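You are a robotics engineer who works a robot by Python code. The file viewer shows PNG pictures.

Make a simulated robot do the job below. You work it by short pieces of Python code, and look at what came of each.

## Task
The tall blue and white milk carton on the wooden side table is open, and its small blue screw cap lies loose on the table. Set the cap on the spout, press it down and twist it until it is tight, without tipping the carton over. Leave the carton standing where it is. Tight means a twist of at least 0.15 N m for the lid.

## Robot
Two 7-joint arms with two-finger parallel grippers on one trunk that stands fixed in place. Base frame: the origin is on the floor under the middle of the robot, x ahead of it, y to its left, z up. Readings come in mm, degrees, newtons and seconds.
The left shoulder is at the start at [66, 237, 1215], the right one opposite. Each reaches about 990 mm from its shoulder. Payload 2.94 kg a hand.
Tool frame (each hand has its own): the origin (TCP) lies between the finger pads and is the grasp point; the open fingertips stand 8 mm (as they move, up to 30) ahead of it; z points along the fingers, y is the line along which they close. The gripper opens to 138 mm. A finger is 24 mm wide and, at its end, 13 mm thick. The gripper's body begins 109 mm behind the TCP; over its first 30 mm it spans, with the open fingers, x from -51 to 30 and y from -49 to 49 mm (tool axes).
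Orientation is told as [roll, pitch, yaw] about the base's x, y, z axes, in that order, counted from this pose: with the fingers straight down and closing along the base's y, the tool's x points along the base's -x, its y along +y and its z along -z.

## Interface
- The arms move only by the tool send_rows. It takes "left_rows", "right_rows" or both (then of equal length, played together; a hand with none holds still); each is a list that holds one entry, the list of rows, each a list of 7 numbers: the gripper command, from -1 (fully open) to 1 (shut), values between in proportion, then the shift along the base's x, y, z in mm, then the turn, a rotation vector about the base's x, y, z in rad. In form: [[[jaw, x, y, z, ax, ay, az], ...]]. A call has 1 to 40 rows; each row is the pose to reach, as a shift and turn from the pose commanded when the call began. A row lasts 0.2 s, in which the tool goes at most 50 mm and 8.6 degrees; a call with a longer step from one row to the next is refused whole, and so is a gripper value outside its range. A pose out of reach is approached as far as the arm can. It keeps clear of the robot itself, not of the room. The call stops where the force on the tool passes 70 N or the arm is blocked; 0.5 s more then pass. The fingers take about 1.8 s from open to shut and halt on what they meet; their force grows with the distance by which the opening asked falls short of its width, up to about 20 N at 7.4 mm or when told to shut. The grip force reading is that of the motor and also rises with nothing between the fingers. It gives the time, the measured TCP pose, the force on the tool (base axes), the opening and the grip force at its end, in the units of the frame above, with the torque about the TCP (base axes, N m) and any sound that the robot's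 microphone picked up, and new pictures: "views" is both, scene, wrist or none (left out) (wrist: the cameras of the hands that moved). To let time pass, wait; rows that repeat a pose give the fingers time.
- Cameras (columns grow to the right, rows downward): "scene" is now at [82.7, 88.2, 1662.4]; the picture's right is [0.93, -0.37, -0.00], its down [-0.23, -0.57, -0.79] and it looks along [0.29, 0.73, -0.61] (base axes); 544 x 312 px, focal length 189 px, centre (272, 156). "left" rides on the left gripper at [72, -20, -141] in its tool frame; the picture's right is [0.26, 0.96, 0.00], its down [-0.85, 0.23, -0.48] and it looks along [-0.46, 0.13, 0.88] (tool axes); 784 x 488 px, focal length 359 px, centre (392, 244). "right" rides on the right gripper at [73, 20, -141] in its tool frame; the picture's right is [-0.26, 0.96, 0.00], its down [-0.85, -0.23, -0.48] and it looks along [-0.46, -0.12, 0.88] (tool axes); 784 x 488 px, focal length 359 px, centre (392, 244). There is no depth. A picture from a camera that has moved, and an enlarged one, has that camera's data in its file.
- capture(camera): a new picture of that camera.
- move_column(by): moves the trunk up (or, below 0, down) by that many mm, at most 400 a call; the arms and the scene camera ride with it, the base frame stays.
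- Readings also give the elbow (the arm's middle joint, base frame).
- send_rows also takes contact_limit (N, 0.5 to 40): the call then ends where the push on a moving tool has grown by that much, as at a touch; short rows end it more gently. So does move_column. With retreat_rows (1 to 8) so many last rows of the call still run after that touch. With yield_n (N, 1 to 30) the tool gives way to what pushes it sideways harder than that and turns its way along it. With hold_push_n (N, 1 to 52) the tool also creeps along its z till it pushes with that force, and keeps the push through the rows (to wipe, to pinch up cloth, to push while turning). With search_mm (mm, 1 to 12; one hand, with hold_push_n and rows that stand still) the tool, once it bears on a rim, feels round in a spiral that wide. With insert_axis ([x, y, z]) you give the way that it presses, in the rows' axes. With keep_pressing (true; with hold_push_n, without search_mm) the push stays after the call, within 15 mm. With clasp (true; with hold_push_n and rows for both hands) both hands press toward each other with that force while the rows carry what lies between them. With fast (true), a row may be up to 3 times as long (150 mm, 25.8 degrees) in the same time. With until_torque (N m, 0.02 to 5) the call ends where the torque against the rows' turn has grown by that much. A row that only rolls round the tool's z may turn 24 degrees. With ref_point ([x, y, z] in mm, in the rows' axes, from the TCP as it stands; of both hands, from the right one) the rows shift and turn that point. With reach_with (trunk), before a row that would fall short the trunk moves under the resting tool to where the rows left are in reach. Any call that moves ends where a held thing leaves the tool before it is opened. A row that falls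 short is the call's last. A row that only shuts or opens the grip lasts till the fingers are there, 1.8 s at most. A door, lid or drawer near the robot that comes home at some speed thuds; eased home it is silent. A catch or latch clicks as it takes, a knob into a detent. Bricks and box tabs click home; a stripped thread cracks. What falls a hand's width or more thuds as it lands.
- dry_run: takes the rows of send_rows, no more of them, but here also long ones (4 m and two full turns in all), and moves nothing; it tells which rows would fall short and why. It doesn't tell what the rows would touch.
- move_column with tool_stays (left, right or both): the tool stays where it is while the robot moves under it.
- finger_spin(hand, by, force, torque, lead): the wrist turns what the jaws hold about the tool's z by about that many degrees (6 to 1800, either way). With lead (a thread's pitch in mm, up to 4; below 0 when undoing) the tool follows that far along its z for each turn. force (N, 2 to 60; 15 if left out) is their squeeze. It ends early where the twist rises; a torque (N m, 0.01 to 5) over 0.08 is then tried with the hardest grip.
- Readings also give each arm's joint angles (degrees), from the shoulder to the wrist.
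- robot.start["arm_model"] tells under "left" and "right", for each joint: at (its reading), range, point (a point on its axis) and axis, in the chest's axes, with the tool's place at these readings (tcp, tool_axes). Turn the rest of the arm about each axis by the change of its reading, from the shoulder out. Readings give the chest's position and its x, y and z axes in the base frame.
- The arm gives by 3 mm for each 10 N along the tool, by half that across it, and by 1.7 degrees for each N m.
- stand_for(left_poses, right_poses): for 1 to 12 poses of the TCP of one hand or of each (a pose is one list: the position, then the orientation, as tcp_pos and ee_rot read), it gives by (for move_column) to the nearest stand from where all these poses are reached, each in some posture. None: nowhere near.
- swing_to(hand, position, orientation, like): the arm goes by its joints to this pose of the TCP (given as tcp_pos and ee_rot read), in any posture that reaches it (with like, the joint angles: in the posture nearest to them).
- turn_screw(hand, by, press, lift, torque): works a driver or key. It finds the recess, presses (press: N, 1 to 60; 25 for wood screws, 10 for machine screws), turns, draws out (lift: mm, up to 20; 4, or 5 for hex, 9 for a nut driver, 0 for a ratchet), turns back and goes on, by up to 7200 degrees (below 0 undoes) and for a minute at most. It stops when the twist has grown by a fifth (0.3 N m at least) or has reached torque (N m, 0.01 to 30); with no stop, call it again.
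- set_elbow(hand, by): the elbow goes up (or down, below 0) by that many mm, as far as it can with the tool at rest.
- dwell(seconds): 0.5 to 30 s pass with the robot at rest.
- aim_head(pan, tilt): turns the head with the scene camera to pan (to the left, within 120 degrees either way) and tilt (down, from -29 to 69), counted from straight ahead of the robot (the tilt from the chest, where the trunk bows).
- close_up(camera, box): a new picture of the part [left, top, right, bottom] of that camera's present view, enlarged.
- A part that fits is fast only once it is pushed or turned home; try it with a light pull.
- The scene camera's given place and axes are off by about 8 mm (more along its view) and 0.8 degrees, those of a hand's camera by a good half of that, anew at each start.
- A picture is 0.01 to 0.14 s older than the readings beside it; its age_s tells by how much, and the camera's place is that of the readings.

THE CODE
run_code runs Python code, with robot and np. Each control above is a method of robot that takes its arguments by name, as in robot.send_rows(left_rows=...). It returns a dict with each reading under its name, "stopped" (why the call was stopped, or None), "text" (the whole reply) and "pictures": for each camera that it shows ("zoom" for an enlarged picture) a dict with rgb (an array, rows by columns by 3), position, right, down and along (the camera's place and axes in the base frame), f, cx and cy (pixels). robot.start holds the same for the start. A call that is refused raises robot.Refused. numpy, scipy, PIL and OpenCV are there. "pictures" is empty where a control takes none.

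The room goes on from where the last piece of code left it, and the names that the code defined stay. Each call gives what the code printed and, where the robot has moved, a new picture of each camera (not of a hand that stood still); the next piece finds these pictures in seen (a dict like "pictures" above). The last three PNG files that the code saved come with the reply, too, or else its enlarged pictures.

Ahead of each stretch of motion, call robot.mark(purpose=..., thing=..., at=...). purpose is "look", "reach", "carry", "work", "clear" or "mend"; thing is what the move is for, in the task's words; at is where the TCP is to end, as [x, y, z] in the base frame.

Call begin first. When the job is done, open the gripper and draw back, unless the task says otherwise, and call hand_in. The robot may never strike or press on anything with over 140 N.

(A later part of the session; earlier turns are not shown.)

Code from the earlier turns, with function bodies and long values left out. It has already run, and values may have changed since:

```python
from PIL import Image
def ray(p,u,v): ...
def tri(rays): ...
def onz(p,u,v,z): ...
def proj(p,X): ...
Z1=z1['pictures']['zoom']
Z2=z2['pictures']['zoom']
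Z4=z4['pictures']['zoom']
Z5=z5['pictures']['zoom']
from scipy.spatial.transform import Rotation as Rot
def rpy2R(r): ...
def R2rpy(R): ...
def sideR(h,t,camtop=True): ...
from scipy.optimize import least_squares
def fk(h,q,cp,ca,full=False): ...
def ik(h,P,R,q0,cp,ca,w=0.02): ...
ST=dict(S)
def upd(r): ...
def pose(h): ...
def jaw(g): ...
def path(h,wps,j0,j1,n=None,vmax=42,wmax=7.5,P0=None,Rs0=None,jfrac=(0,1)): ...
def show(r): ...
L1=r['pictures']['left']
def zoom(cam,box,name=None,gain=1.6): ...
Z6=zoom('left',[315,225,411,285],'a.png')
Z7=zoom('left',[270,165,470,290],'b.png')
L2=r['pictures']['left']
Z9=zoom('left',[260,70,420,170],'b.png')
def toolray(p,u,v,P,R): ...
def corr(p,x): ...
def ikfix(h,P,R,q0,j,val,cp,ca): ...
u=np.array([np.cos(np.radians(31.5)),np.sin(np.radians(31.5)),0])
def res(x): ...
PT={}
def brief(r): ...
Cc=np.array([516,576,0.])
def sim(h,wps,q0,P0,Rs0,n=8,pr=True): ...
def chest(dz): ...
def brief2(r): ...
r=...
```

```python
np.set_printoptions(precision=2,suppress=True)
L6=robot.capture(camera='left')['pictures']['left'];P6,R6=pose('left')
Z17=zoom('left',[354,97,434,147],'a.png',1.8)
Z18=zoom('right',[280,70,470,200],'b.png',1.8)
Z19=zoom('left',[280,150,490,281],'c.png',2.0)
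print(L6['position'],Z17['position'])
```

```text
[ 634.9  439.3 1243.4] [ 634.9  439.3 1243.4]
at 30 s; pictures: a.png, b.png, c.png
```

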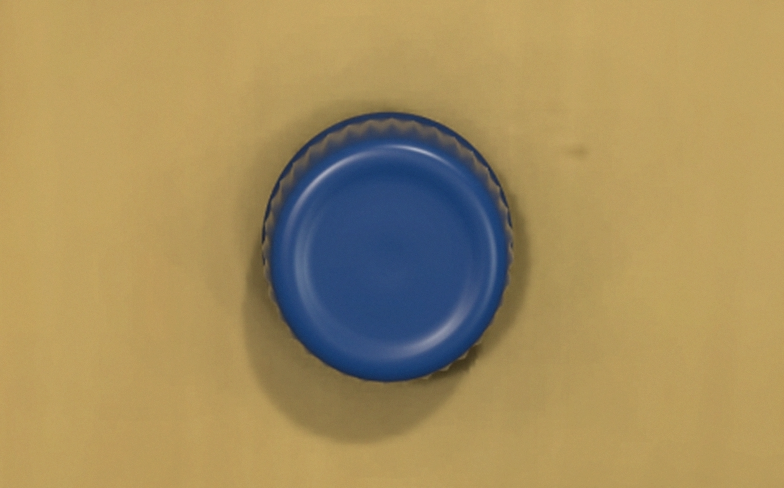

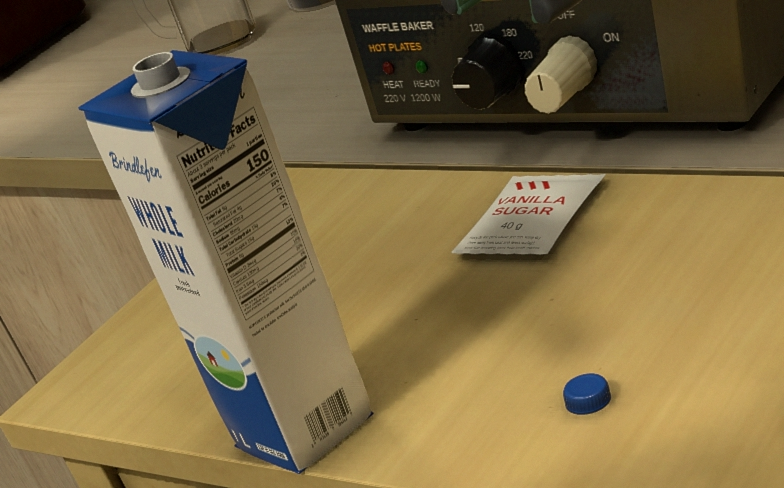

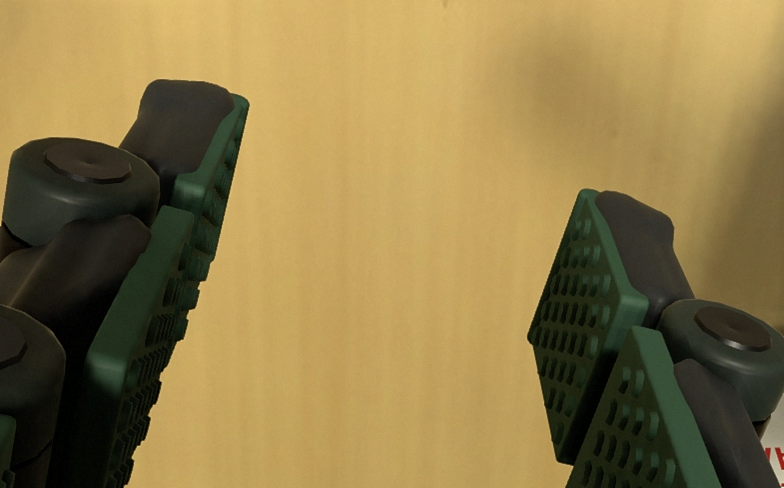

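```python
R6p=seen['right'] if 'right' in seen else None
obs={'spout':[('l',Z4,349,349),('l',Z6,376,319),('l',L2,665.7,100),('r',Z18,153.5,62)],
'c1':[('l',Z4,124,213),('l',Z6,143,91),('l',L2,639.5,28),('r',Z18,152,122)],
'c2':[('l',Z4,465,141),('l',Z6,592,80),('l',L2,731,58),('r',Z18,80,106)],
'c3':[('l',Z4,586,374),('l',Z6,606,455),('l',L2,669.5,158),('r',Z18,173,51)],
'c4':[('l',Z4,259,438),('l',Z6,186,464),('l',L2,585,133),('r',Z18,244,59),('l',L6,674,137)],
'cap':[('l',Z1,246.5,262),('l',Z9,639,285),('l',Z17,388,257),('r',Z18,586,386),('r',Z2,558,241)],
't1':[('l',Z5,26,329),('l',L1,139,232),('l',L2,157,27),('l',L6,103,3)],
't2':[('l',Z5,591,51),('l',L1,516.5,138),('l',L2,759.5,52)],
'b1':[('l',Z1,337,76),('l',Z7,319,50),('l',L2,523,39),('r',Z18,299,472)],
'b4':[('l',L2,503,98),('l',L6,526,88),('r',Z18,373,413)]}
keys=list(obs)
def res(x):
    out=[]
    for i,k in enumerate(keys):
        X=x[12+3*i:15+3*i]
        for c,p,u,v in obs[k]:
            out+=list((proj(corr(p,x[:6] if c=='l' else x[6:12]),X)-[u,v])*358.8/p['f']/0.6)
    tz,tx,dy=x[-3:]
    for Zp,Pp,Rp,g,uvs in [(Z19,P6,R6,22.8,[(248,101),(584,190),(528,340)])]:
      for uv,Xt in zip(uvs,[(tx,-g-dy,tz),(tx,g+dy,tz),(-tx,g+dy,tz)]):
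        out+=list((proj(corr(Zp,x[:6]),Pp+Rp@np.array(Xt))-uv)*358.8/Zp['f']/1.0)
    return np.r_[out,x[:3]/3,x[3:6]/0.4,x[6:9]/3,x[9:12]/0.4,dy/1.0,(tz-29)/2]
x0=np.r_[np.zeros(12),np.concatenate([tri([ray(*a[1:]) for a in obs[k]])[0] for k in keys]),29,12,0]
s=least_squares(res,x0);XL=s.x[:6];XR=s.x[6:12];print(XL,XR,s.x[-3:],np.sqrt(np.mean(s.fun**2)))
cov=np.sqrt(np.diag(np.linalg.inv(s.jac.T@s.jac)))
for i,k in enumerate(keys):PT[k]=s.x[12+3*i:15+3*i];print(k,PT[k],cov[12+3*i:15+3*i])
```

```text
[ 3.01  4.72  1.83  0.32  0.09 -0.83] [ 0.55 -0.87 -2.6  -0.12 -0.18 -0.26] [28.53 11.9   0.5 ] 0.9712553822016671
spout [ 518.11  578.3  1078.28] [0.89 0.81 1.83]
c1 [ 507.96  533.44 1067.14] [0.93 0.81 1.81]
c2 [ 472.68  588.16 1067.27] [0.94 0.81 1.83]
c3 [ 527.32  623.51 1067.51] [0.87 0.85 1.86]
c4 [ 562.54  567.49 1067.64] [0.85 0.82 1.82]
cap [683.56 500.17 856.96] [0.92 1.08 1.85]
t1 [807.99 238.54 843.07] [1.53 1.75 2.78]
t2 [307.04 733.28 839.07] [1.12 1.19 2.24]
b1 [507.59 532.03 847.56] [1.06 1.2  2.  ]
b4 [561.01 568.25 847.36] [1.02 1.38 2.69]
at 30 s; pictures: none, as the robot has not moved
```

```python
np.set_printoptions(precision=1,suppress=True)
rows=path('left',[([683.6,500.2,898],rpy2R([0,0,31.5]))],jaw(46),jaw(42),vmax=30)
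print(len(rows))
robot.mark(purpose='reach',thing='small blue screw cap',at=[683.6,500.2,879])
r=upd(robot.send_rows(left_rows=[rows],views='wrist'));brief2(r)
L7=r['pictures']['left'];P7,R7=pose('left')
Z20=zoom('left',[300,150,476,260],'a.png',2.0)
Z21=zoom('right',[395,135,475,185],'b.png',1.8)
print(Z20['position'],L7['position'])
```

```text
8
32.9 None | L [686.5, 499.3, 894.6] [0.2, 0.1, 31.5] | R [557.7, -28.7, 1184.9] | chest [30.9, -0.2, 1178.9] pitch 4.87 yaw 0.00 roll 0.01 [89.4, 10.5, 102.8, 70.3, 98.0, 91.0, 147.7] [54.4, 57.3, -29.8, 103.9, -59.5, 49.2, -41.1]
[ 635.   444.7 1036.7] [ 635.   444.7 1036.7]
at 33 s; pictures: scene, left, a.png, b.png
```

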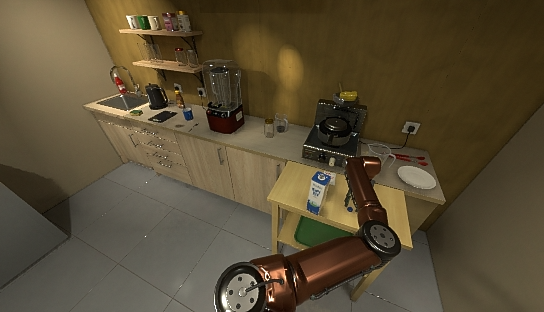

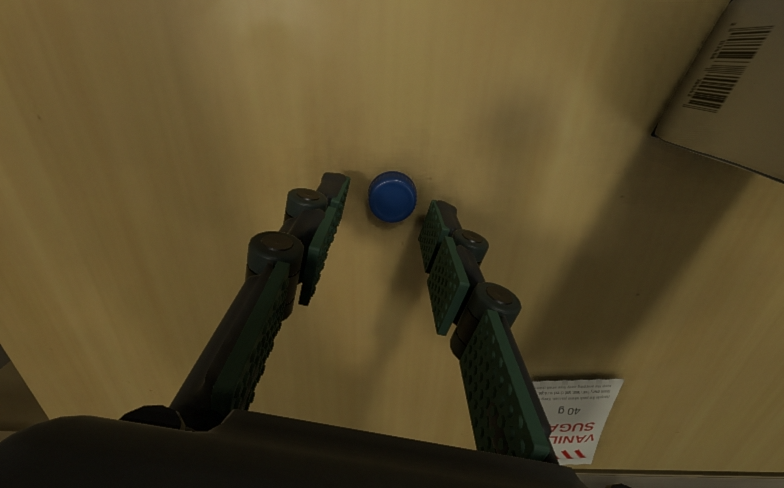

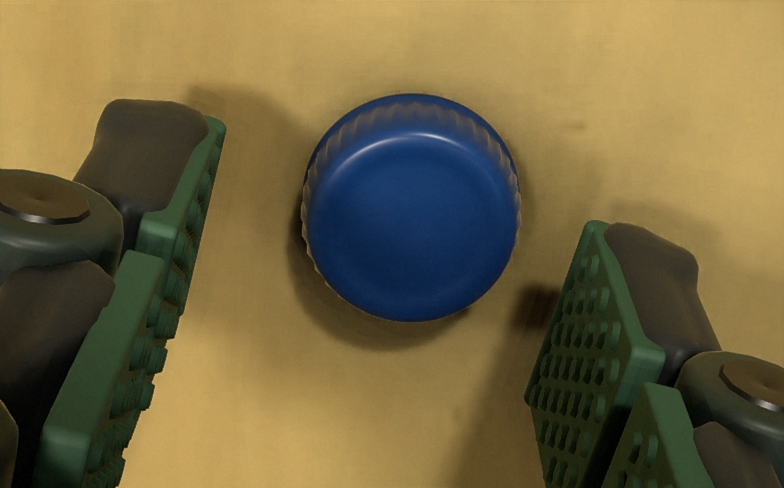

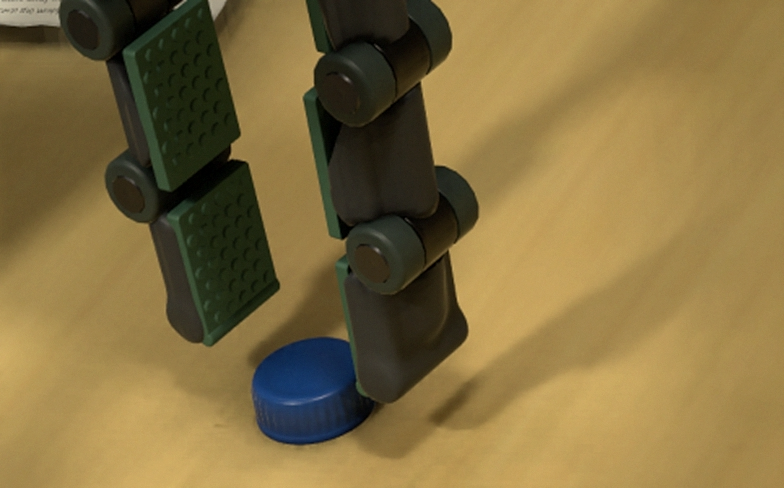

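```python
np.set_printoptions(precision=2,suppress=True)
from PIL import ImageDraw
g=ST['left_finger_gap']/2+0.5
A=corr(Z20,XL);B=corr(Z21,XR)
tp=lambda x,y,z:P7+R7@np.array([x,y,z])
offA=np.mean([np.array(uv)-proj(A,tp(*X)) for uv,X in [((225,123),(12,-g,29)),((590,222),(12,g,29)),((525,400),(-12,g,29))]],0)
offB=[np.array(uv)-proj(B,tp(*X)) for uv,X in [((209,346),(12,g,29)),((279,290),(-12,g,29)),((359,393),(12,-g,29))]]
print(offA,offB);offB=np.mean(offB,0)
x,e=tri([ray(A,*(np.array([411,222])-offA)),ray(B,*(np.array([312,370])-offB))]);print(x,e,'tool',R7.T@(x-P7))
def drawcyl(Zp,off,c,r,h,name,src):
    im=Image.fromarray(np.clip(src['rgb']*2.0,0,255).astype('uint8'));d=ImageDraw.Draw(im)
    for dz,rr in ((0,r-1.5),(-1.5,r),(-h,r)):
        d.line([tuple(proj(Zp,c+[rr*np.cos(a),rr*np.sin(a),dz])+off) for a in np.linspace(0,6.2832,60)],fill=(255,255,0))
    im.save(name)
drawcyl(A,offA,x,13.2,12,'a.png',Z20);drawcyl(B,offB,x,13.2,12,'b.png',Z21);capx=x
```

```text
[ 3.35 13.44] [array([-9.49,  1.79]), array([-9.22,  3.9 ]), array([-4.62,  1.91])]
[682.95 499.52 858.3 ] [0.9, 0.9] tool [ 2.85  1.92 36.31]
at 33 s; pictures: a.png, b.png
```

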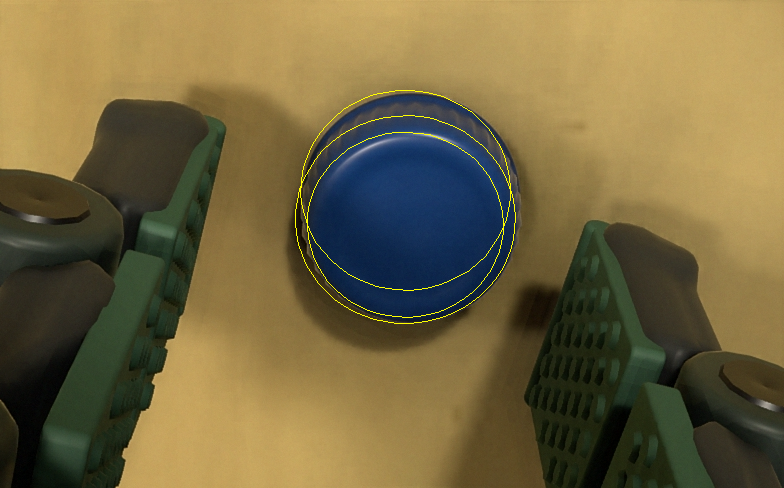

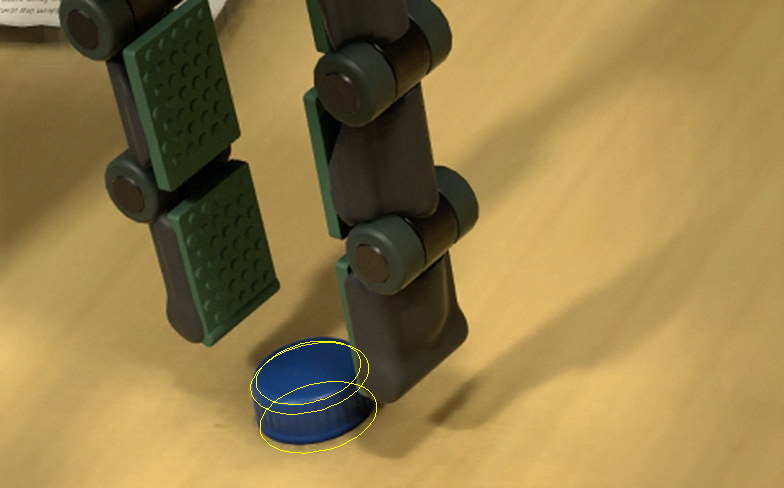

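```python
d=R7@np.array([2.7,2.4,0]);d[2]=-15
rows=[[jaw(42+(36-42)*f)]+[d[0]*min(1,3*f),d[1]*min(1,3*f),d[2]*f]+[0,0,0] for f in (0.33,0.67,1.0)]
robot.mark(purpose='reach',thing='small blue screw cap',at=(P7+d).tolist())
r=upd(robot.send_rows(left_rows=[rows],contact_limit=6,views='wrist'));brief2(r);brief(r)
P8,R8=pose('left')
Z22=zoom('left',[300,150,476,260],'a.png',2.0)
Z23=zoom('right',[395,135,475,185],'b.png',1.8)
```

```text
34.0 None | L [683.4, 501.2, 880.1] [0.2, 0.2, 31.5] | R [557.8, -28.6, 1184.8] | chest [31.0, -0.0, 1178.8] pitch 4.88 yaw 0.00 roll -0.01 [88.4, 10.0, 103.5, 70.8, 98.7, 89.9, 147.3] [54.4, 57.3, -29.8, 103.9, -59.5, 49.2, -41.1]
34.0 stop None | L [683.4, 501.2, 880.1] [0.2, 0.2, 31.5] [0.1, 0.5, 1.2] [-0.04, -0.03, 0.0] 35.3 | R [557.8, -28.6, 1184.8] [0.4, 74.6, -100.0] [-0.7, 1.0, -0.2] 99.4 | chest [31.0, -0.0, 1178.8] [445.1, 230.7, 1145.1]
at 34 s; pictures: scene, left, a.png, b.png
```

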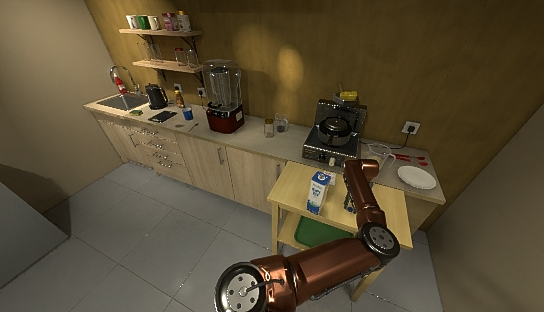

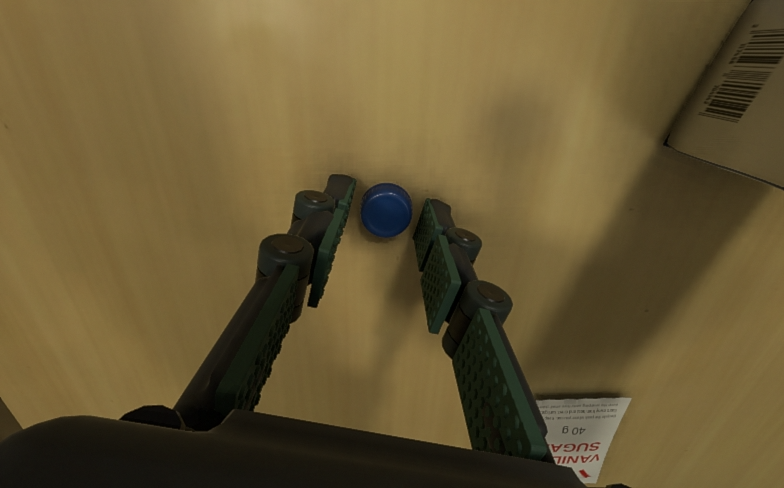

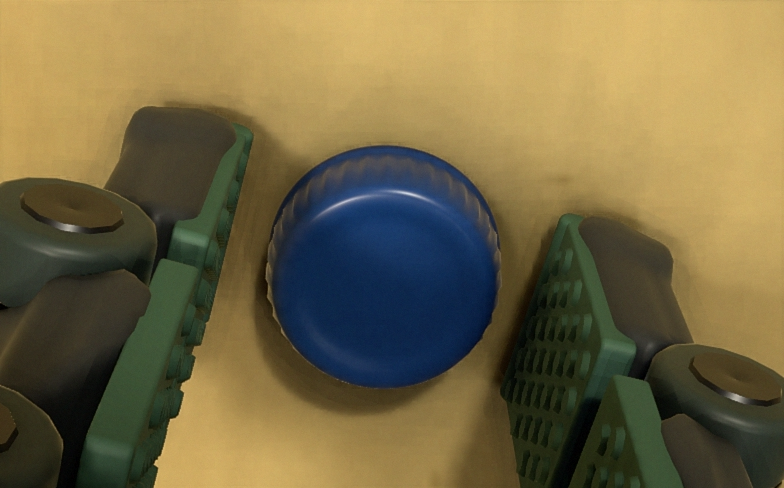

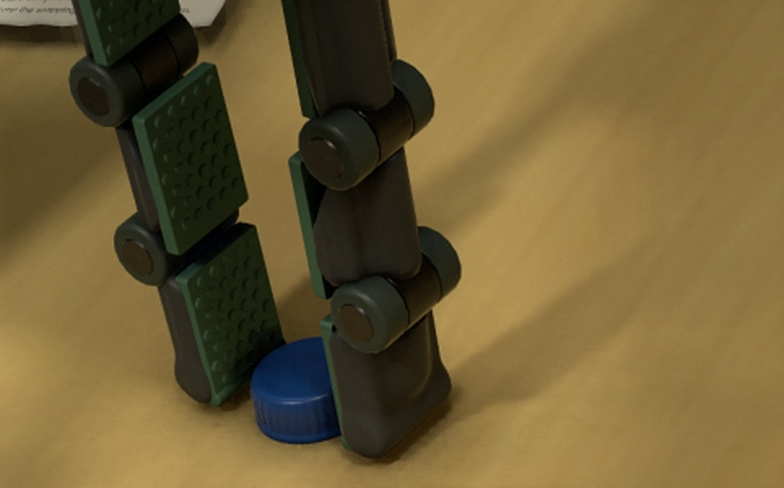

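```python
g=ST['left_finger_gap']/2+0.5
A=corr(Z22,XL);B=corr(Z23,XR)
tp=lambda x,y,z:P8+R8@np.array([x,y,z])
offA=np.mean([np.array(uv)-proj(A,tp(*X)) for uv,X in [((252,134),(12,-g,29.3)),((563,215),(12,g,29.3)),((502,394),(-12,g,29.3))]],0)
offB=np.mean([np.array(uv)-proj(B,tp(*X)) for uv,X in [((217,406),(12,g,29.3)),((345,449),(12,-g,29.3))]],0)
x,e=tri([ray(A,*(np.array([384,283])-offA)),ray(B,*(np.array([311,368])-offB))]);ct=R8.T@(x-P8);print(x,e,'tool',ct)
if abs(ct[0])<1.3:
    robot.mark(purpose='reach',thing='small blue screw cap',at=P8.tolist())
    r=upd(robot.send_rows(left_rows=[[[1,0,0,0,0,0,0]]],views='wrist'));brief(r);print(r['left_grasp_force'])
    P9,R9=pose('left')
    Z24=zoom('left',[300,150,476,260],'a.png',2.0)
    Z25=zoom('right',[395,135,475,185],'b.png',1.8)
```

```text
[682.81 500.4  858.79] [0.9, 0.9] tool [ 0.85 -0.44 21.31]
34.8 stop None | L [682.2, 500.6, 880.3] [0.2, 0.2, 31.5] [-0.01, -0.02, 0.18] [0.0, -0.03, 0.02] 27.0 | R [557.8, -28.6, 1184.9] [0.4, 74.6, -100.0] [0.26, -0.07, -0.09] 99.4 | chest [30.9, -0.0, 1178.9] [449.1, 232.4, 1142.1]
20.1
at 35 s; pictures: scene, left, a.png, b.png
```

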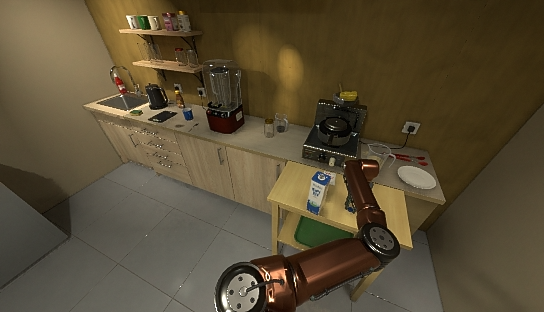

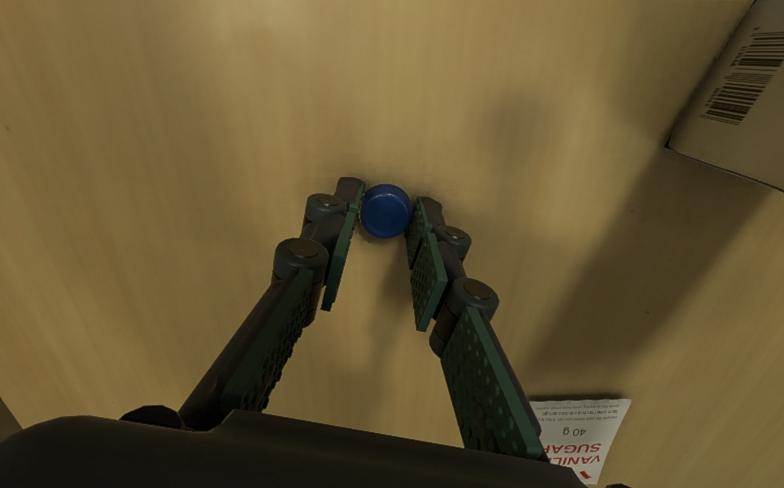

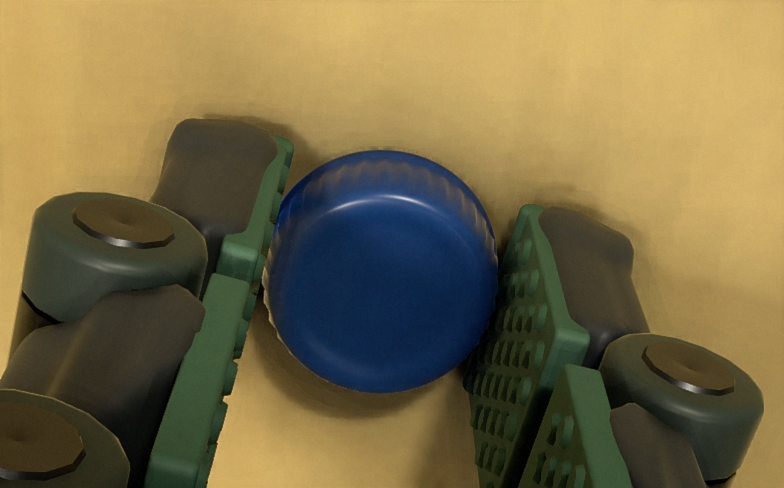

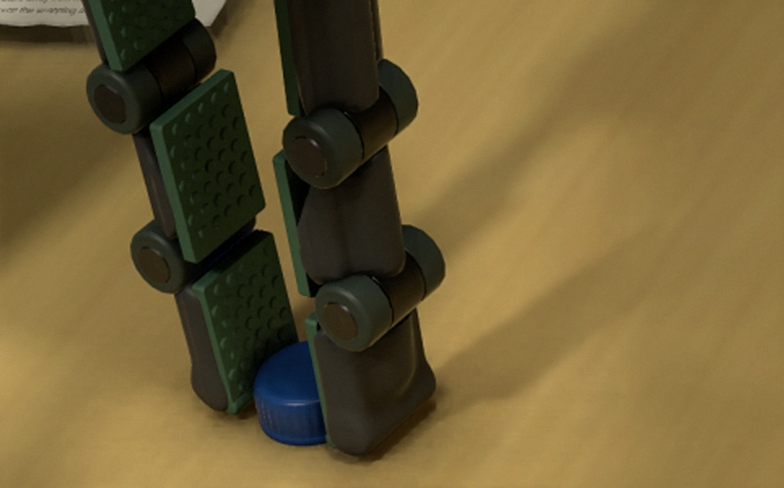

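```python
np.set_printoptions(precision=1,suppress=True)
cp=ST['chest position'];ca=ST['chest axes']
Cc=(PT['c1']+PT['c2']+PT['c3']+PT['c4'])/4;dg=PT['c4']-PT['c2'];HD=np.degrees(np.arctan2(dg[1],dg[0]))+90;print(Cc,HD,np.linalg.norm(dg))
RH=sideR(HD,12);uh=np.array([np.cos(np.radians(HD)),np.sin(np.radians(HD)),0])
G=np.r_[Cc[:2],1025]-5*uh;Gpre=G-120*uh+[0,0,8]
YAW=62
lw=[([682,500.5,930],rpy2R([0,0,33])),([665,508,1070],rpy2R([0,0,42])),([600,540,1135],rpy2R([0,0,53])),([518,578,1136],rpy2R([0,0,YAW]))]
rw=[([540,40,1060],sideR(79,13)),([510,230,1030],sideR(78,12)),(Gpre,RH)]
lr=path('left',lw,1,1,vmax=34);rr=path('right',rw,jaw(100),jaw(125),vmax=36);print(len(lr),len(rr))
lag=4
rr=[[jaw(100),0,0,0,0,0,0]]*lag+rr
lr=lr+[lr[-1]]*(len(rr)-len(lr))
def segd(a,b,c,d):
    t=np.linspace(0,1,25)[:,None];p=a+(b-a)*t;q=c+(d-c)*t
    return np.linalg.norm(p[:,None]-q[None],axis=2).min()
ql=np.array(ST['left_joint angles'],float);qr=np.array(ST['right_joint angles'],float)
Pl,Rl=pose('left');Pr,Rr=pose('right')
for a,b in zip(lr,rr):
    ql,el,_=ik('left',Pl+a[1:4],Rot.from_rotvec(a[4:]).as_matrix()@Rl,ql,cp,ca)
    qr,er,_=ik('right',Pr+b[1:4],Rot.from_rotvec(b[4:]).as_matrix()@Rr,qr,cp,ca)
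    pl,_,kl=fk('left',ql,cp,ca,True);pr,Rt,kr=fk('right',qr,cp,ca,True)
    dm=min(segd(x,y,v,w) for x,y in [(kl[1],kl[3]),(kl[3],kl[5]),(kl[5],pl)] for v,w in [(kr[3],kr[5]),(kr[5],pr),(pr+Rt@[73,20,-141],pr)])
    print(pl,pr,'clear',round(dm),round(el,1),round(er,1),'to carton',round(np.linalg.norm(pl[:2]-Cc[:2])))
print(ql,qr,ik('right',G,RH,qr,cp,ca))
print(robot.dry_run(left_rows=[lr],right_rows=[rr])['text'])
```

```text
[ 517.6  578.1 1067.4] 77.04682767756137 92.21325965875056
13 17
[682.2 500.5 893.4] [ 557.8  -28.6 1184.9] clear 284 0.0 0.0 to carton 182
[682.  500.5 922.8] [ 557.8  -28.6 1184.9] clear 280 0.0 0.0 to carton 182
[681.2 500.8 956. ] [ 557.8  -28.6 1184.9] clear 279 0.0 0.0 to carton 181
[678.6 501.9 990.5] [ 557.8  -28.6 1184.9] clear 280 0.0 0.0 to carton 178
[ 674.3  503.8 1024.2] [ 556.2  -24.4 1167.9] clear 282 0.0 0.0 to carton 173
[ 668.6  506.4 1055. ] [ 552.4  -12.2 1131.2] clear 287 0.0 0.0 to carton 167
[ 660.2  510.3 1082.3] [ 547.9    5.  1095.8] clear 296 0.0 0.0 to carton 158
[ 640.3  520.2 1110.8] [ 543.2   25.3 1069.9] clear 306 0.0 0.0 to carton 136
[ 613.9  533.2 1131.3] [ 538.3   48.3 1056.7] clear 307 0.0 0.0 to carton 106
[ 587.8  545.8 1135.3] [ 532.6   77.8 1047.9] clear 295 0.0 0.0 to carton 77
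[ 559.3  559.1 1135.8] [ 526.6  113.2 1040.6] clear 278 0.0 0.0 to carton 46
[ 531.2  572.  1136. ] [ 520.5  151.9 1034.9] clear 259 0.0 0.0 to carton 15
[ 518.  578. 1136.] [ 514.9  191.3 1031.3] clear 238 0.0 0.0 to carton 0
[ 518.  578. 1136.] [ 510.1  228.9 1030. ] clear 215 0.0 0.0 to carton 0
[ 518.  578. 1136.] [ 506.1  264.7 1030. ] clear 193 0.0 0.0 to carton 0
[ 518.  578. 1136.] [ 502.2  300.6 1030.1] clear 174 0.0 0.0 to carton 0
[ 518.  578. 1136.] [ 498.7  336.6 1030.3] clear 162 0.0 0.0 to carton 0
[ 518.  578. 1136.] [ 495.5  372.7 1030.8] clear 157 0.0 0.0 to carton 0
[ 518.  578. 1136.] [ 492.6  409.  1031.5] clear 160 0.0 0.0 to carton 0
[ 518.  578. 1136.] [ 490.4  441.7 1032.5] clear 167 0.0 0.0 to carton 0
[ 518.  578. 1136.] [ 489.6  456.3 1033. ] clear 162 0.0 0.0 to carton 0
[105.9  18.1  88.5  93.5  77.7 107.8 148.6] [  68.6   -3.9  -52.1   71.6 -123.8   26.5   -5.4] (array([ 113.2,  -19.9,  -99.9,   31.8, -133.2,   -8.4,   73.1]), np.float64(0.052694902100689875), np.float64(0.009329179121286729))
every row is in reach
at 35 s; pictures: scene
```

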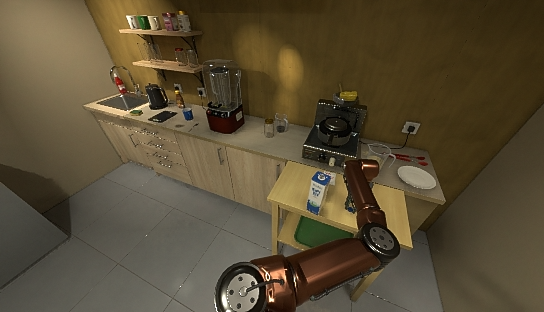

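```python
for q4 in (10,20,25,30,40,50):
    q=np.array([100,0,-80,q4,0,0,0.]);k=fk('right',q,cp,ca,True)[2];print(q4,round(np.linalg.norm(k[5]-k[1]),1),end='; ')
print()
qpre=qr.copy()
for hd,t,back,zz in [(77,12,12,1030),(77,5,12,1035),(75,12,12,1035),(75,18,12,1030),(75,0,12,1040),(75,-8,12,1045),(73,10,12,1035)]:
    uu=np.array([np.cos(np.radians(hd)),np.sin(np.radians(hd)),0]);Gx=np.r_[Cc[:2],zz]-back*uu;q=qpre.copy()
    for b in np.linspace(110,0,8): q,e,er=ik('right',Gx-b*uu,sideR(hd,t),q,cp,ca)
    rv=(Rot.from_matrix(sideR(hd,t))*Rot.from_matrix(Rr).inv()).as_rotvec().tolist()
    rows=[[-1]+(np.array(w[0])-Pr).tolist()+rv for w in rw]+[[-1]+(Gx-Pr).tolist()+rv]
    lrows=[lr[6],lr[-1],lr[-1],lr[-1]]
    print(hd,t,back,zz,q,round(e,1),robot.dry_run(left_rows=[lrows],right_rows=[rows])['text'])
```

```text
10 725.8; 20 723.1; 25 719.7; 30 714.9; 40 701.4; 50 682.6; 
77 12 12 1030 [ 80.5 -23.  -52.9  32.8 -80.1  14.7 -50.1] 0.0 every row is in reach
77 5 12 1035 [ 76.3 -23.  -64.   38.9 -26.2   3.5 -98.3] 0.2 every row is in reach
75 12 12 1035 [ 80.1 -23.  -48.9  34.8 -96.   15.5 -37.3] 0.0 every row is in reach
75 18 12 1030 [  84.2  -23.   -46.8   33.3 -105.2   22.3  -26.9] 0.0 every row is in reach
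75 0 12 1040 [  94.6  -17.5  -79.    34.5 -120.6  -11.1   26.8] 0.0 every row is in reach
75 -8 12 1045 [  88.1  -20.9  -70.3   29.9 -132.4  -18.6   25.8] 0.0 right hand would fall short: row 4 (row 4: the arm would meet the robot's body; short by 85.0 mm and 0.0 degrees; the last pose is in reach with the trunk moved by -150.0 mm; with reach_with the robot looks for a place from which the rows are in reach)
73 10 12 1035 [  78.7  -23.   -48.7   36.4 -103.2   12.8  -31. ] 0.0 every row is in reach
at 35 s; pictures: scene
```

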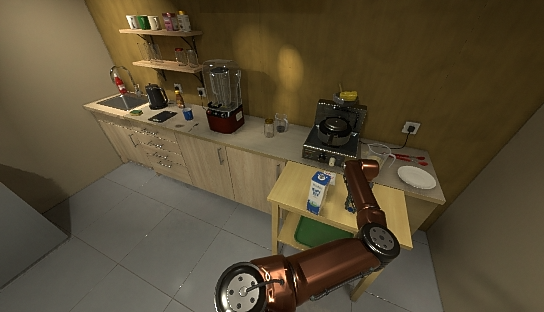

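```python
HD=75.5;RH=sideR(HD,14);uh=np.array([np.cos(np.radians(HD)),np.sin(np.radians(HD)),0])
G=np.r_[Cc[:2],1030]-12*uh;Gpre=G-95*uh+[0,0,10]
lw[-1]=([518,578,1130],rpy2R([0,0,YAW]))
rw=[([540,40,1065],sideR(79,14)),([510,230,1040],sideR(77,14)),(Gpre,RH)]
lr=path('left',lw,1,1,vmax=34);rr=path('right',rw,jaw(100),jaw(125),vmax=36)
rr=[[jaw(100),0,0,0,0,0,0]]*3+rr;lr=lr+[lr[-1]]*(len(rr)-len(lr))
t=robot.dry_run(left_rows=[lr],right_rows=[rr])['text'];print(t)
if t.startswith('every'):
    robot.mark(purpose='carry',thing='small blue screw cap',at=[518,578,1130])
    r=upd(robot.send_rows(left_rows=[lr],right_rows=[rr],views='both'));show(r)
```

```text
every row is in reach
clock: 39.4
left_tcp_pos: [519.2, 578.9, 1129.3]
left_ee_rot: [0.1, 0.1, 62.0]
left_ft_force: [0.4, 0.3, -0.1]
left_wrist_torque: [-0.03, 0.01, 0.01]
left_finger_gap: 27.0
left_grasp_force: 20.0
left_joint angles: [111.8, 18.4, 95.5, 93.6, 72.6, 100.5, 150.4]
left_elbow: [431.5, 238.4, 1314.2]
right_tcp_pos: [490.5, 475.8, 1040.4]
right_ee_rot: [-0.3, 76.2, -104.7]
right_ft_force: [0.0, -0.4, 0.4]
right_wrist_torque: [0.01, -0.06, 0.03]
right_finger_gap: 125.4
right_grasp_force: 0.1
right_joint angles: [73.4, -5.2, -53.0, 69.3, -127.5, 27.8, 2.2]
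right_elbow: [388.7, -107.5, 1038.7]
left joints allow a turn about the tool's z of: [360.0, -20.0]
right joints allow a turn about the tool's z of: [70.0, -260.0]
trunk travel left (down, up): [-349.0, 385.0]
chest position: [32.1, 0.4, 1178.6]
chest axes: [[0.9963, -0.0001, -0.0862], [0.0, 1.0, -0.0005], [0.0862, 0.0005, 0.9963]]
head pan, tilt: [68.0, 37.9]
at 39 s; pictures: scene, right, left
```

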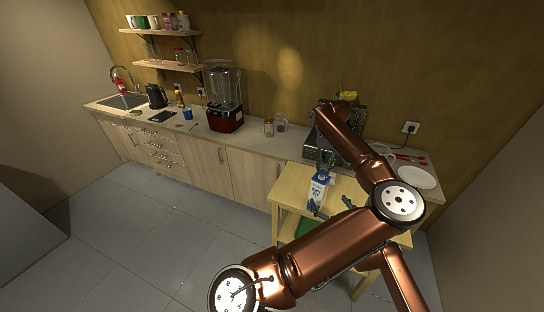

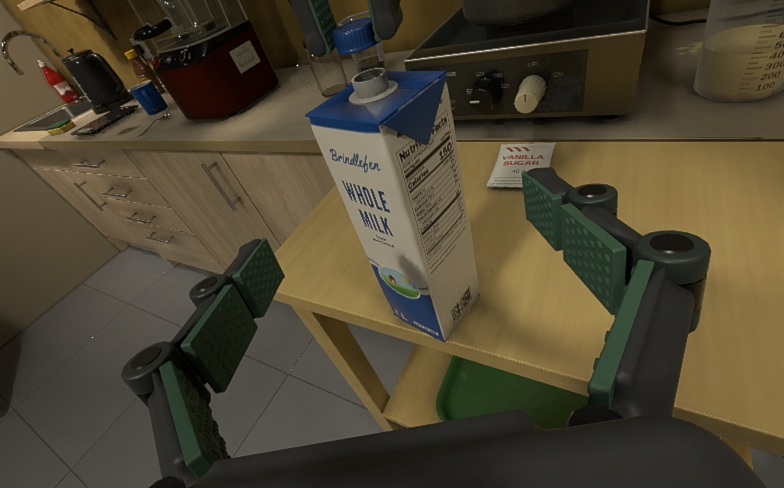

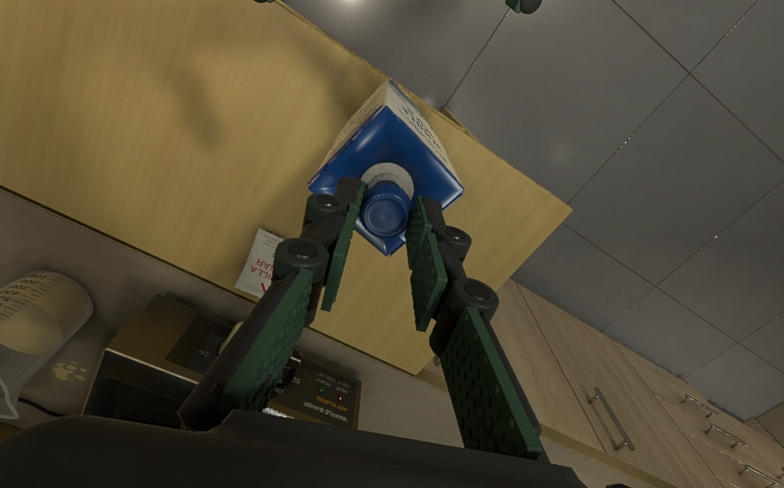

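```python
RA=robot.capture(camera='right')['pictures']['right'];LA=robot.capture(camera='left')['pictures']['left']
PLa,RLa=pose('left');PRa,RRa=pose('right')
Z26=zoom('right',[270,10,478,140],'a.png',2.0)
Z27=zoom('left',[250,90,522,260],'b.png',1.8)
Z28=zoom('right',[200,140,620,402],'c.png',1.8)
print(RA['position'],r['pictures']['right']['position'],LA['position'],r['pictures']['left']['position'])
```

```text
[ 481.1  353.1 1143.8] [ 481.1  353.1 1143.8] [ 501.9  504.5 1271.4] [ 501.9  504.5 1271.4]
at 39 s; pictures: a.png, b.png, c.png
```

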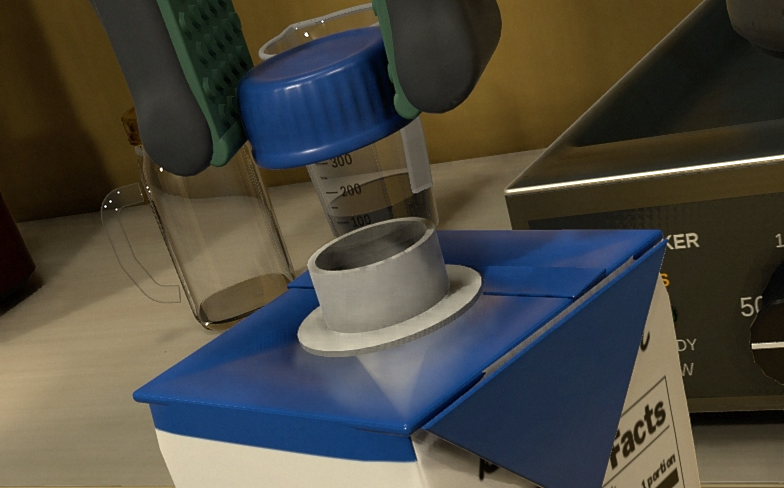

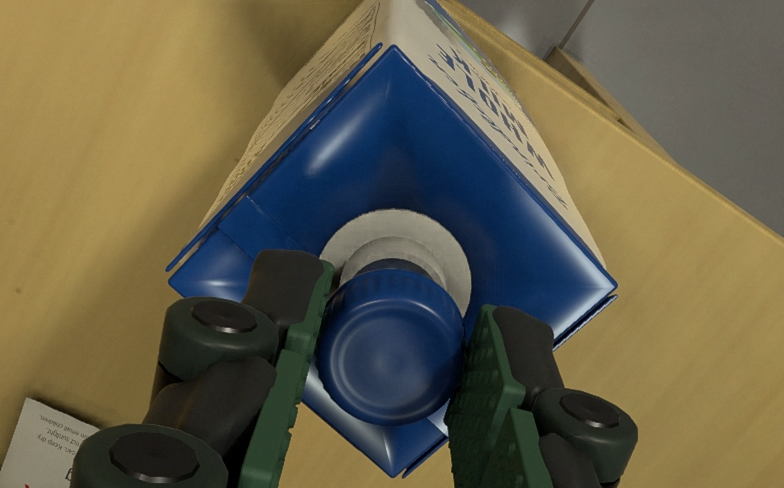

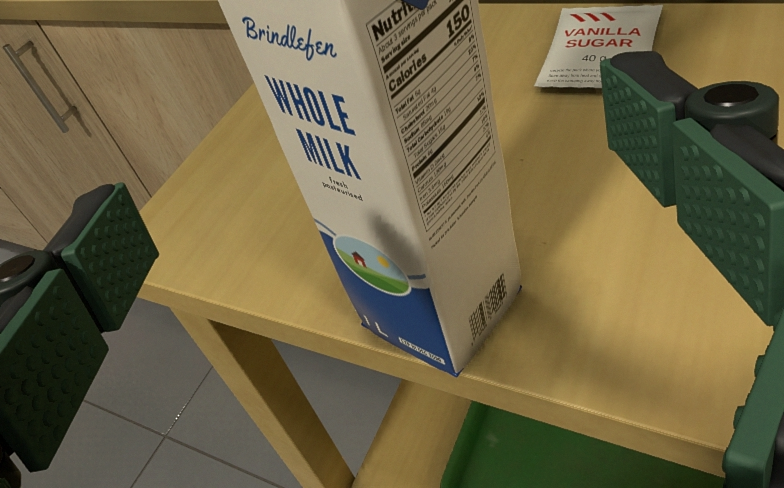

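```python
np.set_printoptions(precision=2,suppress=True)
obs['c1']+=[('l',Z27,393,47),('r',Z26,410,428)]
obs['c2']+=[('l',Z27,616,285),('r',Z26,135,395)]
obs['c3']+=[('l',Z27,397,476),('r',Z26,297,277)][:1]
obs['c4']+=[('l',Z27,168,282),('r',Z26,661,231)]
obs['spout']+=[('r',Z26,371,244)]
obs['b1']+=[('r',Z28,458,375)];obs['b4']+=[('r',Z28,521,287)]
keys=list(obs)
def res(x):
    out=[]
    for i,k in enumerate(keys):
        X=x[12+3*i:15+3*i]
        for c,p,u,v in obs[k]:
            dist=np.linalg.norm(PT[k]-p['position'])
            out+=list((proj(corr(p,x[:6] if c=='l' else x[6:12]),X)-[u,v])*358.8/p['f']/0.7)
    tz2,tz,tx,dy=x[-4:]
    for uv,Xt in zip([(248,101),(584,190),(528,340)],[(tx,-22.8-dy,tz),(tx,22.8+dy,tz),(-tx,22.8+dy,tz)]):
        out+=list((proj(corr(Z19,x[:6]),P6+R6@np.array(Xt))-uv)*358.8/Z19['f']/1.0)
    g=62.7+dy
    for uv,Xt in zip([(122,183),(158,254),(601,58),(609,147)],[(tx,-g,tz2),(-tx,-g,tz2),(tx,g,tz2),(-tx,g,tz2)]):
        out+=list((proj(corr(Z28,x[6:12]),PRa+RRa@np.array(Xt))-uv)*358.8/Z28['f']/1.0)
    return np.r_[out,x[:3]/3,x[3:6]/0.4,x[6:9]/3,x[9:12]/0.4,dy/1.0,(tz-29)/2]
x0=np.r_[XL,XR,np.concatenate([PT[k] for k in keys]),13,29,12,0]
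s=least_squares(res,x0,loss='soft_l1');XL=s.x[:6];XR=s.x[6:12];print(XL,XR,s.x[-4:],np.sqrt(np.mean(s.fun**2)))
for i,k in enumerate(keys):PT[k]=s.x[12+3*i:15+3*i];print(k,PT[k])
Cc=(PT['c1']+PT['c2']+PT['c3']+PT['c4'])/4;print(Cc)
B=corr(Z26,XR);A=corr(Z27,XL)
for k,ua,ub in [('c1',(393,47),(410,428)),('c2',(616,285),(135,395)),('c4',(168,282),(661,231))]:
    print(k,tri([ray(A,*ua),ray(B,*ub)]),'right only',onz(B,*ub,PT[k][2]),'left only',onz(A,*ua,PT[k][2]))
m=(onz(B,135,395,Cc[2])+onz(B,661,231,Cc[2]))/2;print('mid by right',m,'in right tool',RRa.T@(m-PRa))
```

```text
[ 2.48  4.68  1.03  0.07  0.23 -0.6 ] [-2.33  0.29 -4.57  0.08 -0.07  0.08] [11.43 26.8  11.95  0.38] 0.924674504057293
spout [ 518.86  578.72 1081.09]
c1 [ 508.71  534.34 1069.19]
c2 [ 473.66  589.08 1069.56]
c3 [ 528.01  624.21 1069.94]
c4 [ 563.43  567.97 1070.02]
cap [683.7  501.08 859.03]
t1 [806.01 241.63 846.34]
t2 [309.04 735.62 843.65]
b1 [508.73 533.93 850.93]
b4 [561.9  569.56 849.46]
[ 518.45  578.9  1069.68]
c1 (array([ 508.78,  534.42, 1069.11]), [0.0, 0.0]) right only [ 508.73  534.24 1069.19] left only [ 508.79  534.41 1069.19]
c2 (array([ 473.74,  589.4 , 1069.35]), [0.0, 0.0]) right only [ 473.8   588.76 1069.56] left only [ 473.72  589.33 1069.56]
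c4 (array([ 564.01,  569.26, 1069.56]), [0.2, 0.2]) right only [ 563.32  567.92 1070.02] left only [ 564.03  569.09 1070.02]
mid by right [ 518.75  578.64 1069.68] in right tool [53.87  1.74 96.57]
at 39 s; pictures: none, as the robot has not moved
```

```python
np.set_printoptions(precision=1,suppress=True)
G=np.array([518.7,578.7,1030])-11*uh
rr=path('right',[(G,RH)],jaw(125),jaw(112),vmax=15,jfrac=(0.5,1));n=len(rr)
lr=[[1,0,0,-10*(i+1)/n,0,0,0] for i in range(n)]
t=robot.dry_run(left_rows=[lr],right_rows=[rr])['text'];print(n,t,G)
if t.startswith('every'):
    robot.mark(purpose='reach',thing='milk carton',at=G.tolist())
    r=upd(robot.send_rows(left_rows=[lr],right_rows=[rr],views='both'));show(r)
    Z29=zoom('right',[250,0,530,175],'a.png',2.0)
    Z30=zoom('left',[200,60,580,297],'b.png',1.8)
```

```text
7 every row is in reach [ 515.9  568.1 1030. ]
clock: 42.3
left_tcp_pos: [517.7, 577.2, 1119.3]
left_ee_rot: [0.1, 0.1, 62.0]
left_ft_force: [0.1, 0.0, -0.6]
left_wrist_torque: [-0.02, 0.0, -0.01]
left_finger_gap: 27.0
left_grasp_force: 20.5
left_joint angles: [111.2, 17.8, 96.1, 94.7, 73.3, 99.8, 150.0]
left_elbow: [433.9, 234.3, 1311.4]
right_tcp_pos: [515.0, 566.8, 1030.7]
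right_ee_rot: [-0.2, 75.8, -104.8]
right_ft_force: [-1.1, 0.1, -1.1]
right_wrist_torque: [-0.03, 0.01, -0.03]
right_finger_gap: 111.8
right_grasp_force: 0.1
right_joint angles: [82.0, -22.5, -49.8, 34.0, -95.9, 17.4, -35.1]
right_elbow: [336.8, -2.1, 1078.8]
left joints allow a turn about the tool's z of: [360.0, -20.0]
right joints allow a turn about the tool's z of: [200.0, -130.0]
trunk travel left (down, up): [-349.0, 385.0]
chest position: [32.2, 0.7, 1178.6]
chest axes: [[0.9963, -0.0001, -0.0863], [0.0, 1.0, -0.0008], [0.0863, 0.0008, 0.9963]]
head pan, tilt: [68.0, 37.9]
at 42 s; pictures: scene, right, left, a.png, b.png
```

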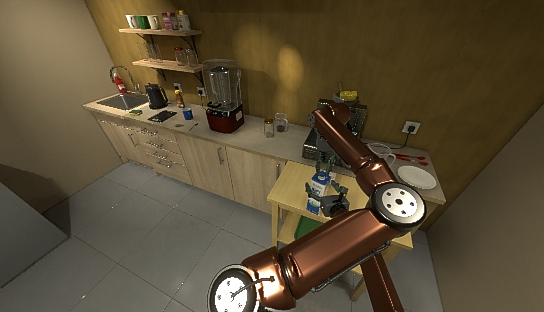

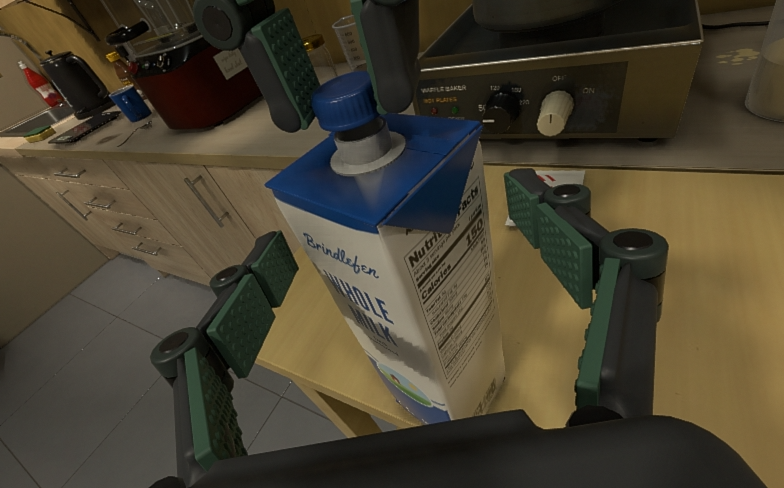

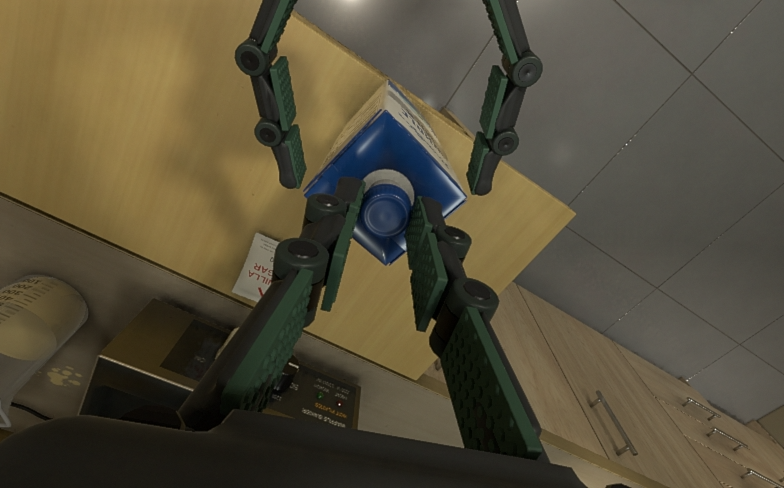

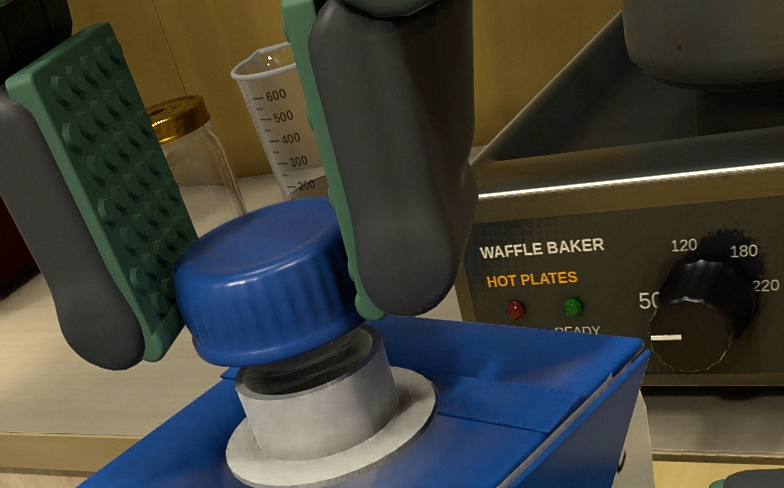

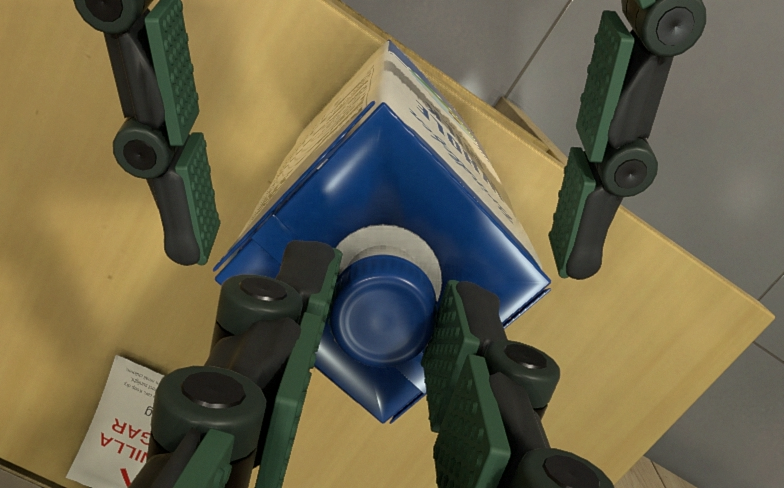

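```python
np.set_printoptions(precision=2,suppress=True)
RB=corr(r['pictures']['right'],XR);A=corr(Z30,XL);PRb,RRb=pose('right')
tips=[tri([ray(A,*a),ray(RB,*b)]) for a,b in [((207,265),(503.5,173)),((219,226),(509,217)),((563,277),(280,232)),((549,235),(298,269))]]
for x,e in tips: print(x,e,RRb.T@(x-PRb))
cor=[tri([ray(A,*a),ray(RB,*b)]) for a,b in [((216,280),(480,122)),((549,281),(265,185)),((385,103),(378,225))]]
for x,e in cor:
    x2=x.copy();x2[2]=1028;print('corner',x,e,RRb.T@(x2-PRb))
```

```text
[ 575.61  574.69 1038.54] [0.5, 0.5] [13.27 56.65 20.29]
[ 574.3   568.9  1016.07] [0.9, 0.9] [-9.97 56.86 20.04]
[ 465.56  602.2  1038.33] [0.6, 0.6] [ 12.69 -56.77  19.26]
[ 465.18  594.63 1017.62] [0.9, 0.9] [ -9.2  -55.21  17.15]
corner [ 563.98  570.   1070.57] [0.3, 0.3] [ 1.21 46.59 15.63]
corner [ 474.29  588.94 1071.23] [0.9, 0.9] [  0.08 -44.98  11.49]
corner [ 508.86  534.9  1069.98] [0.2, 0.2] [-10.57   2.1  -30.77]
at 42 s; pictures: none, as the robot has not moved
```

```python
d=RRb@np.array([0,0.7,1.5])
rr=[[jaw(100)]+d.tolist()+[0,0,0],[jaw(93)]+d.tolist()+[0,0,0],[jaw(86.5)]+d.tolist()+[0,0,0],[jaw(86.5)]+d.tolist()+[0,0,0],[jaw(86.5)]+d.tolist()+[0,0,0]]
t=robot.dry_run(right_rows=[rr])['text'];print(t)
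if t.startswith('every'):
    robot.mark(purpose='reach',thing='milk carton',at=(PRb+d).tolist())
    r=upd(robot.send_rows(right_rows=[rr],views='wrist'));show(r)
    Z31=zoom('right',[280,55,440,185],'a.png',2.0)
    Z32=zoom('left',[250,90,522,270],'b.png',1.8)
```

```text
every row is in reach
clock: 43.8
left_tcp_pos: [517.7, 577.2, 1119.4]
left_ee_rot: [0.1, 0.1, 62.0]
left_ft_force: [-0.4, -0.7, -0.1]
left_mean force: [-0.12, 0.05, 0.2]
left_wrist_torque: [0.01, 0.02, 0.0]
left_finger_gap: 27.0
left_grasp_force: 20.5
left_joint angles: [111.2, 17.8, 96.0, 94.7, 73.3, 99.8, 150.0]
left_elbow: [433.9, 234.3, 1311.4]
right_tcp_pos: [517.0, 568.1, 1029.7]
right_ee_rot: [-0.2, 75.7, -104.8]
right_ft_force: [0.5, 0.0, 0.3]
right_mean force: [0.01, -0.09, -0.03]
right_wrist_torque: [-0.05, -0.01, -0.03]
right_finger_gap: 86.5
right_grasp_force: 0.1
right_joint angles: [82.1, -22.9, -49.4, 33.4, -95.3, 17.6, -36.1]
right_elbow: [335.1, -2.2, 1076.9]
right joints allow a turn about the tool's z of: [210.0, -130.0]
trunk travel left (down, up): [-349.0, 385.0]
chest position: [32.2, 0.7, 1178.6]
chest axes: [[0.9963, -0.0001, -0.0863], [0.0, 1.0, -0.0008], [0.0863, 0.0008, 0.9963]]
head pan, tilt: [68.0, 37.9]
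at 44 s; pictures: scene, right, a.png, b.png
```

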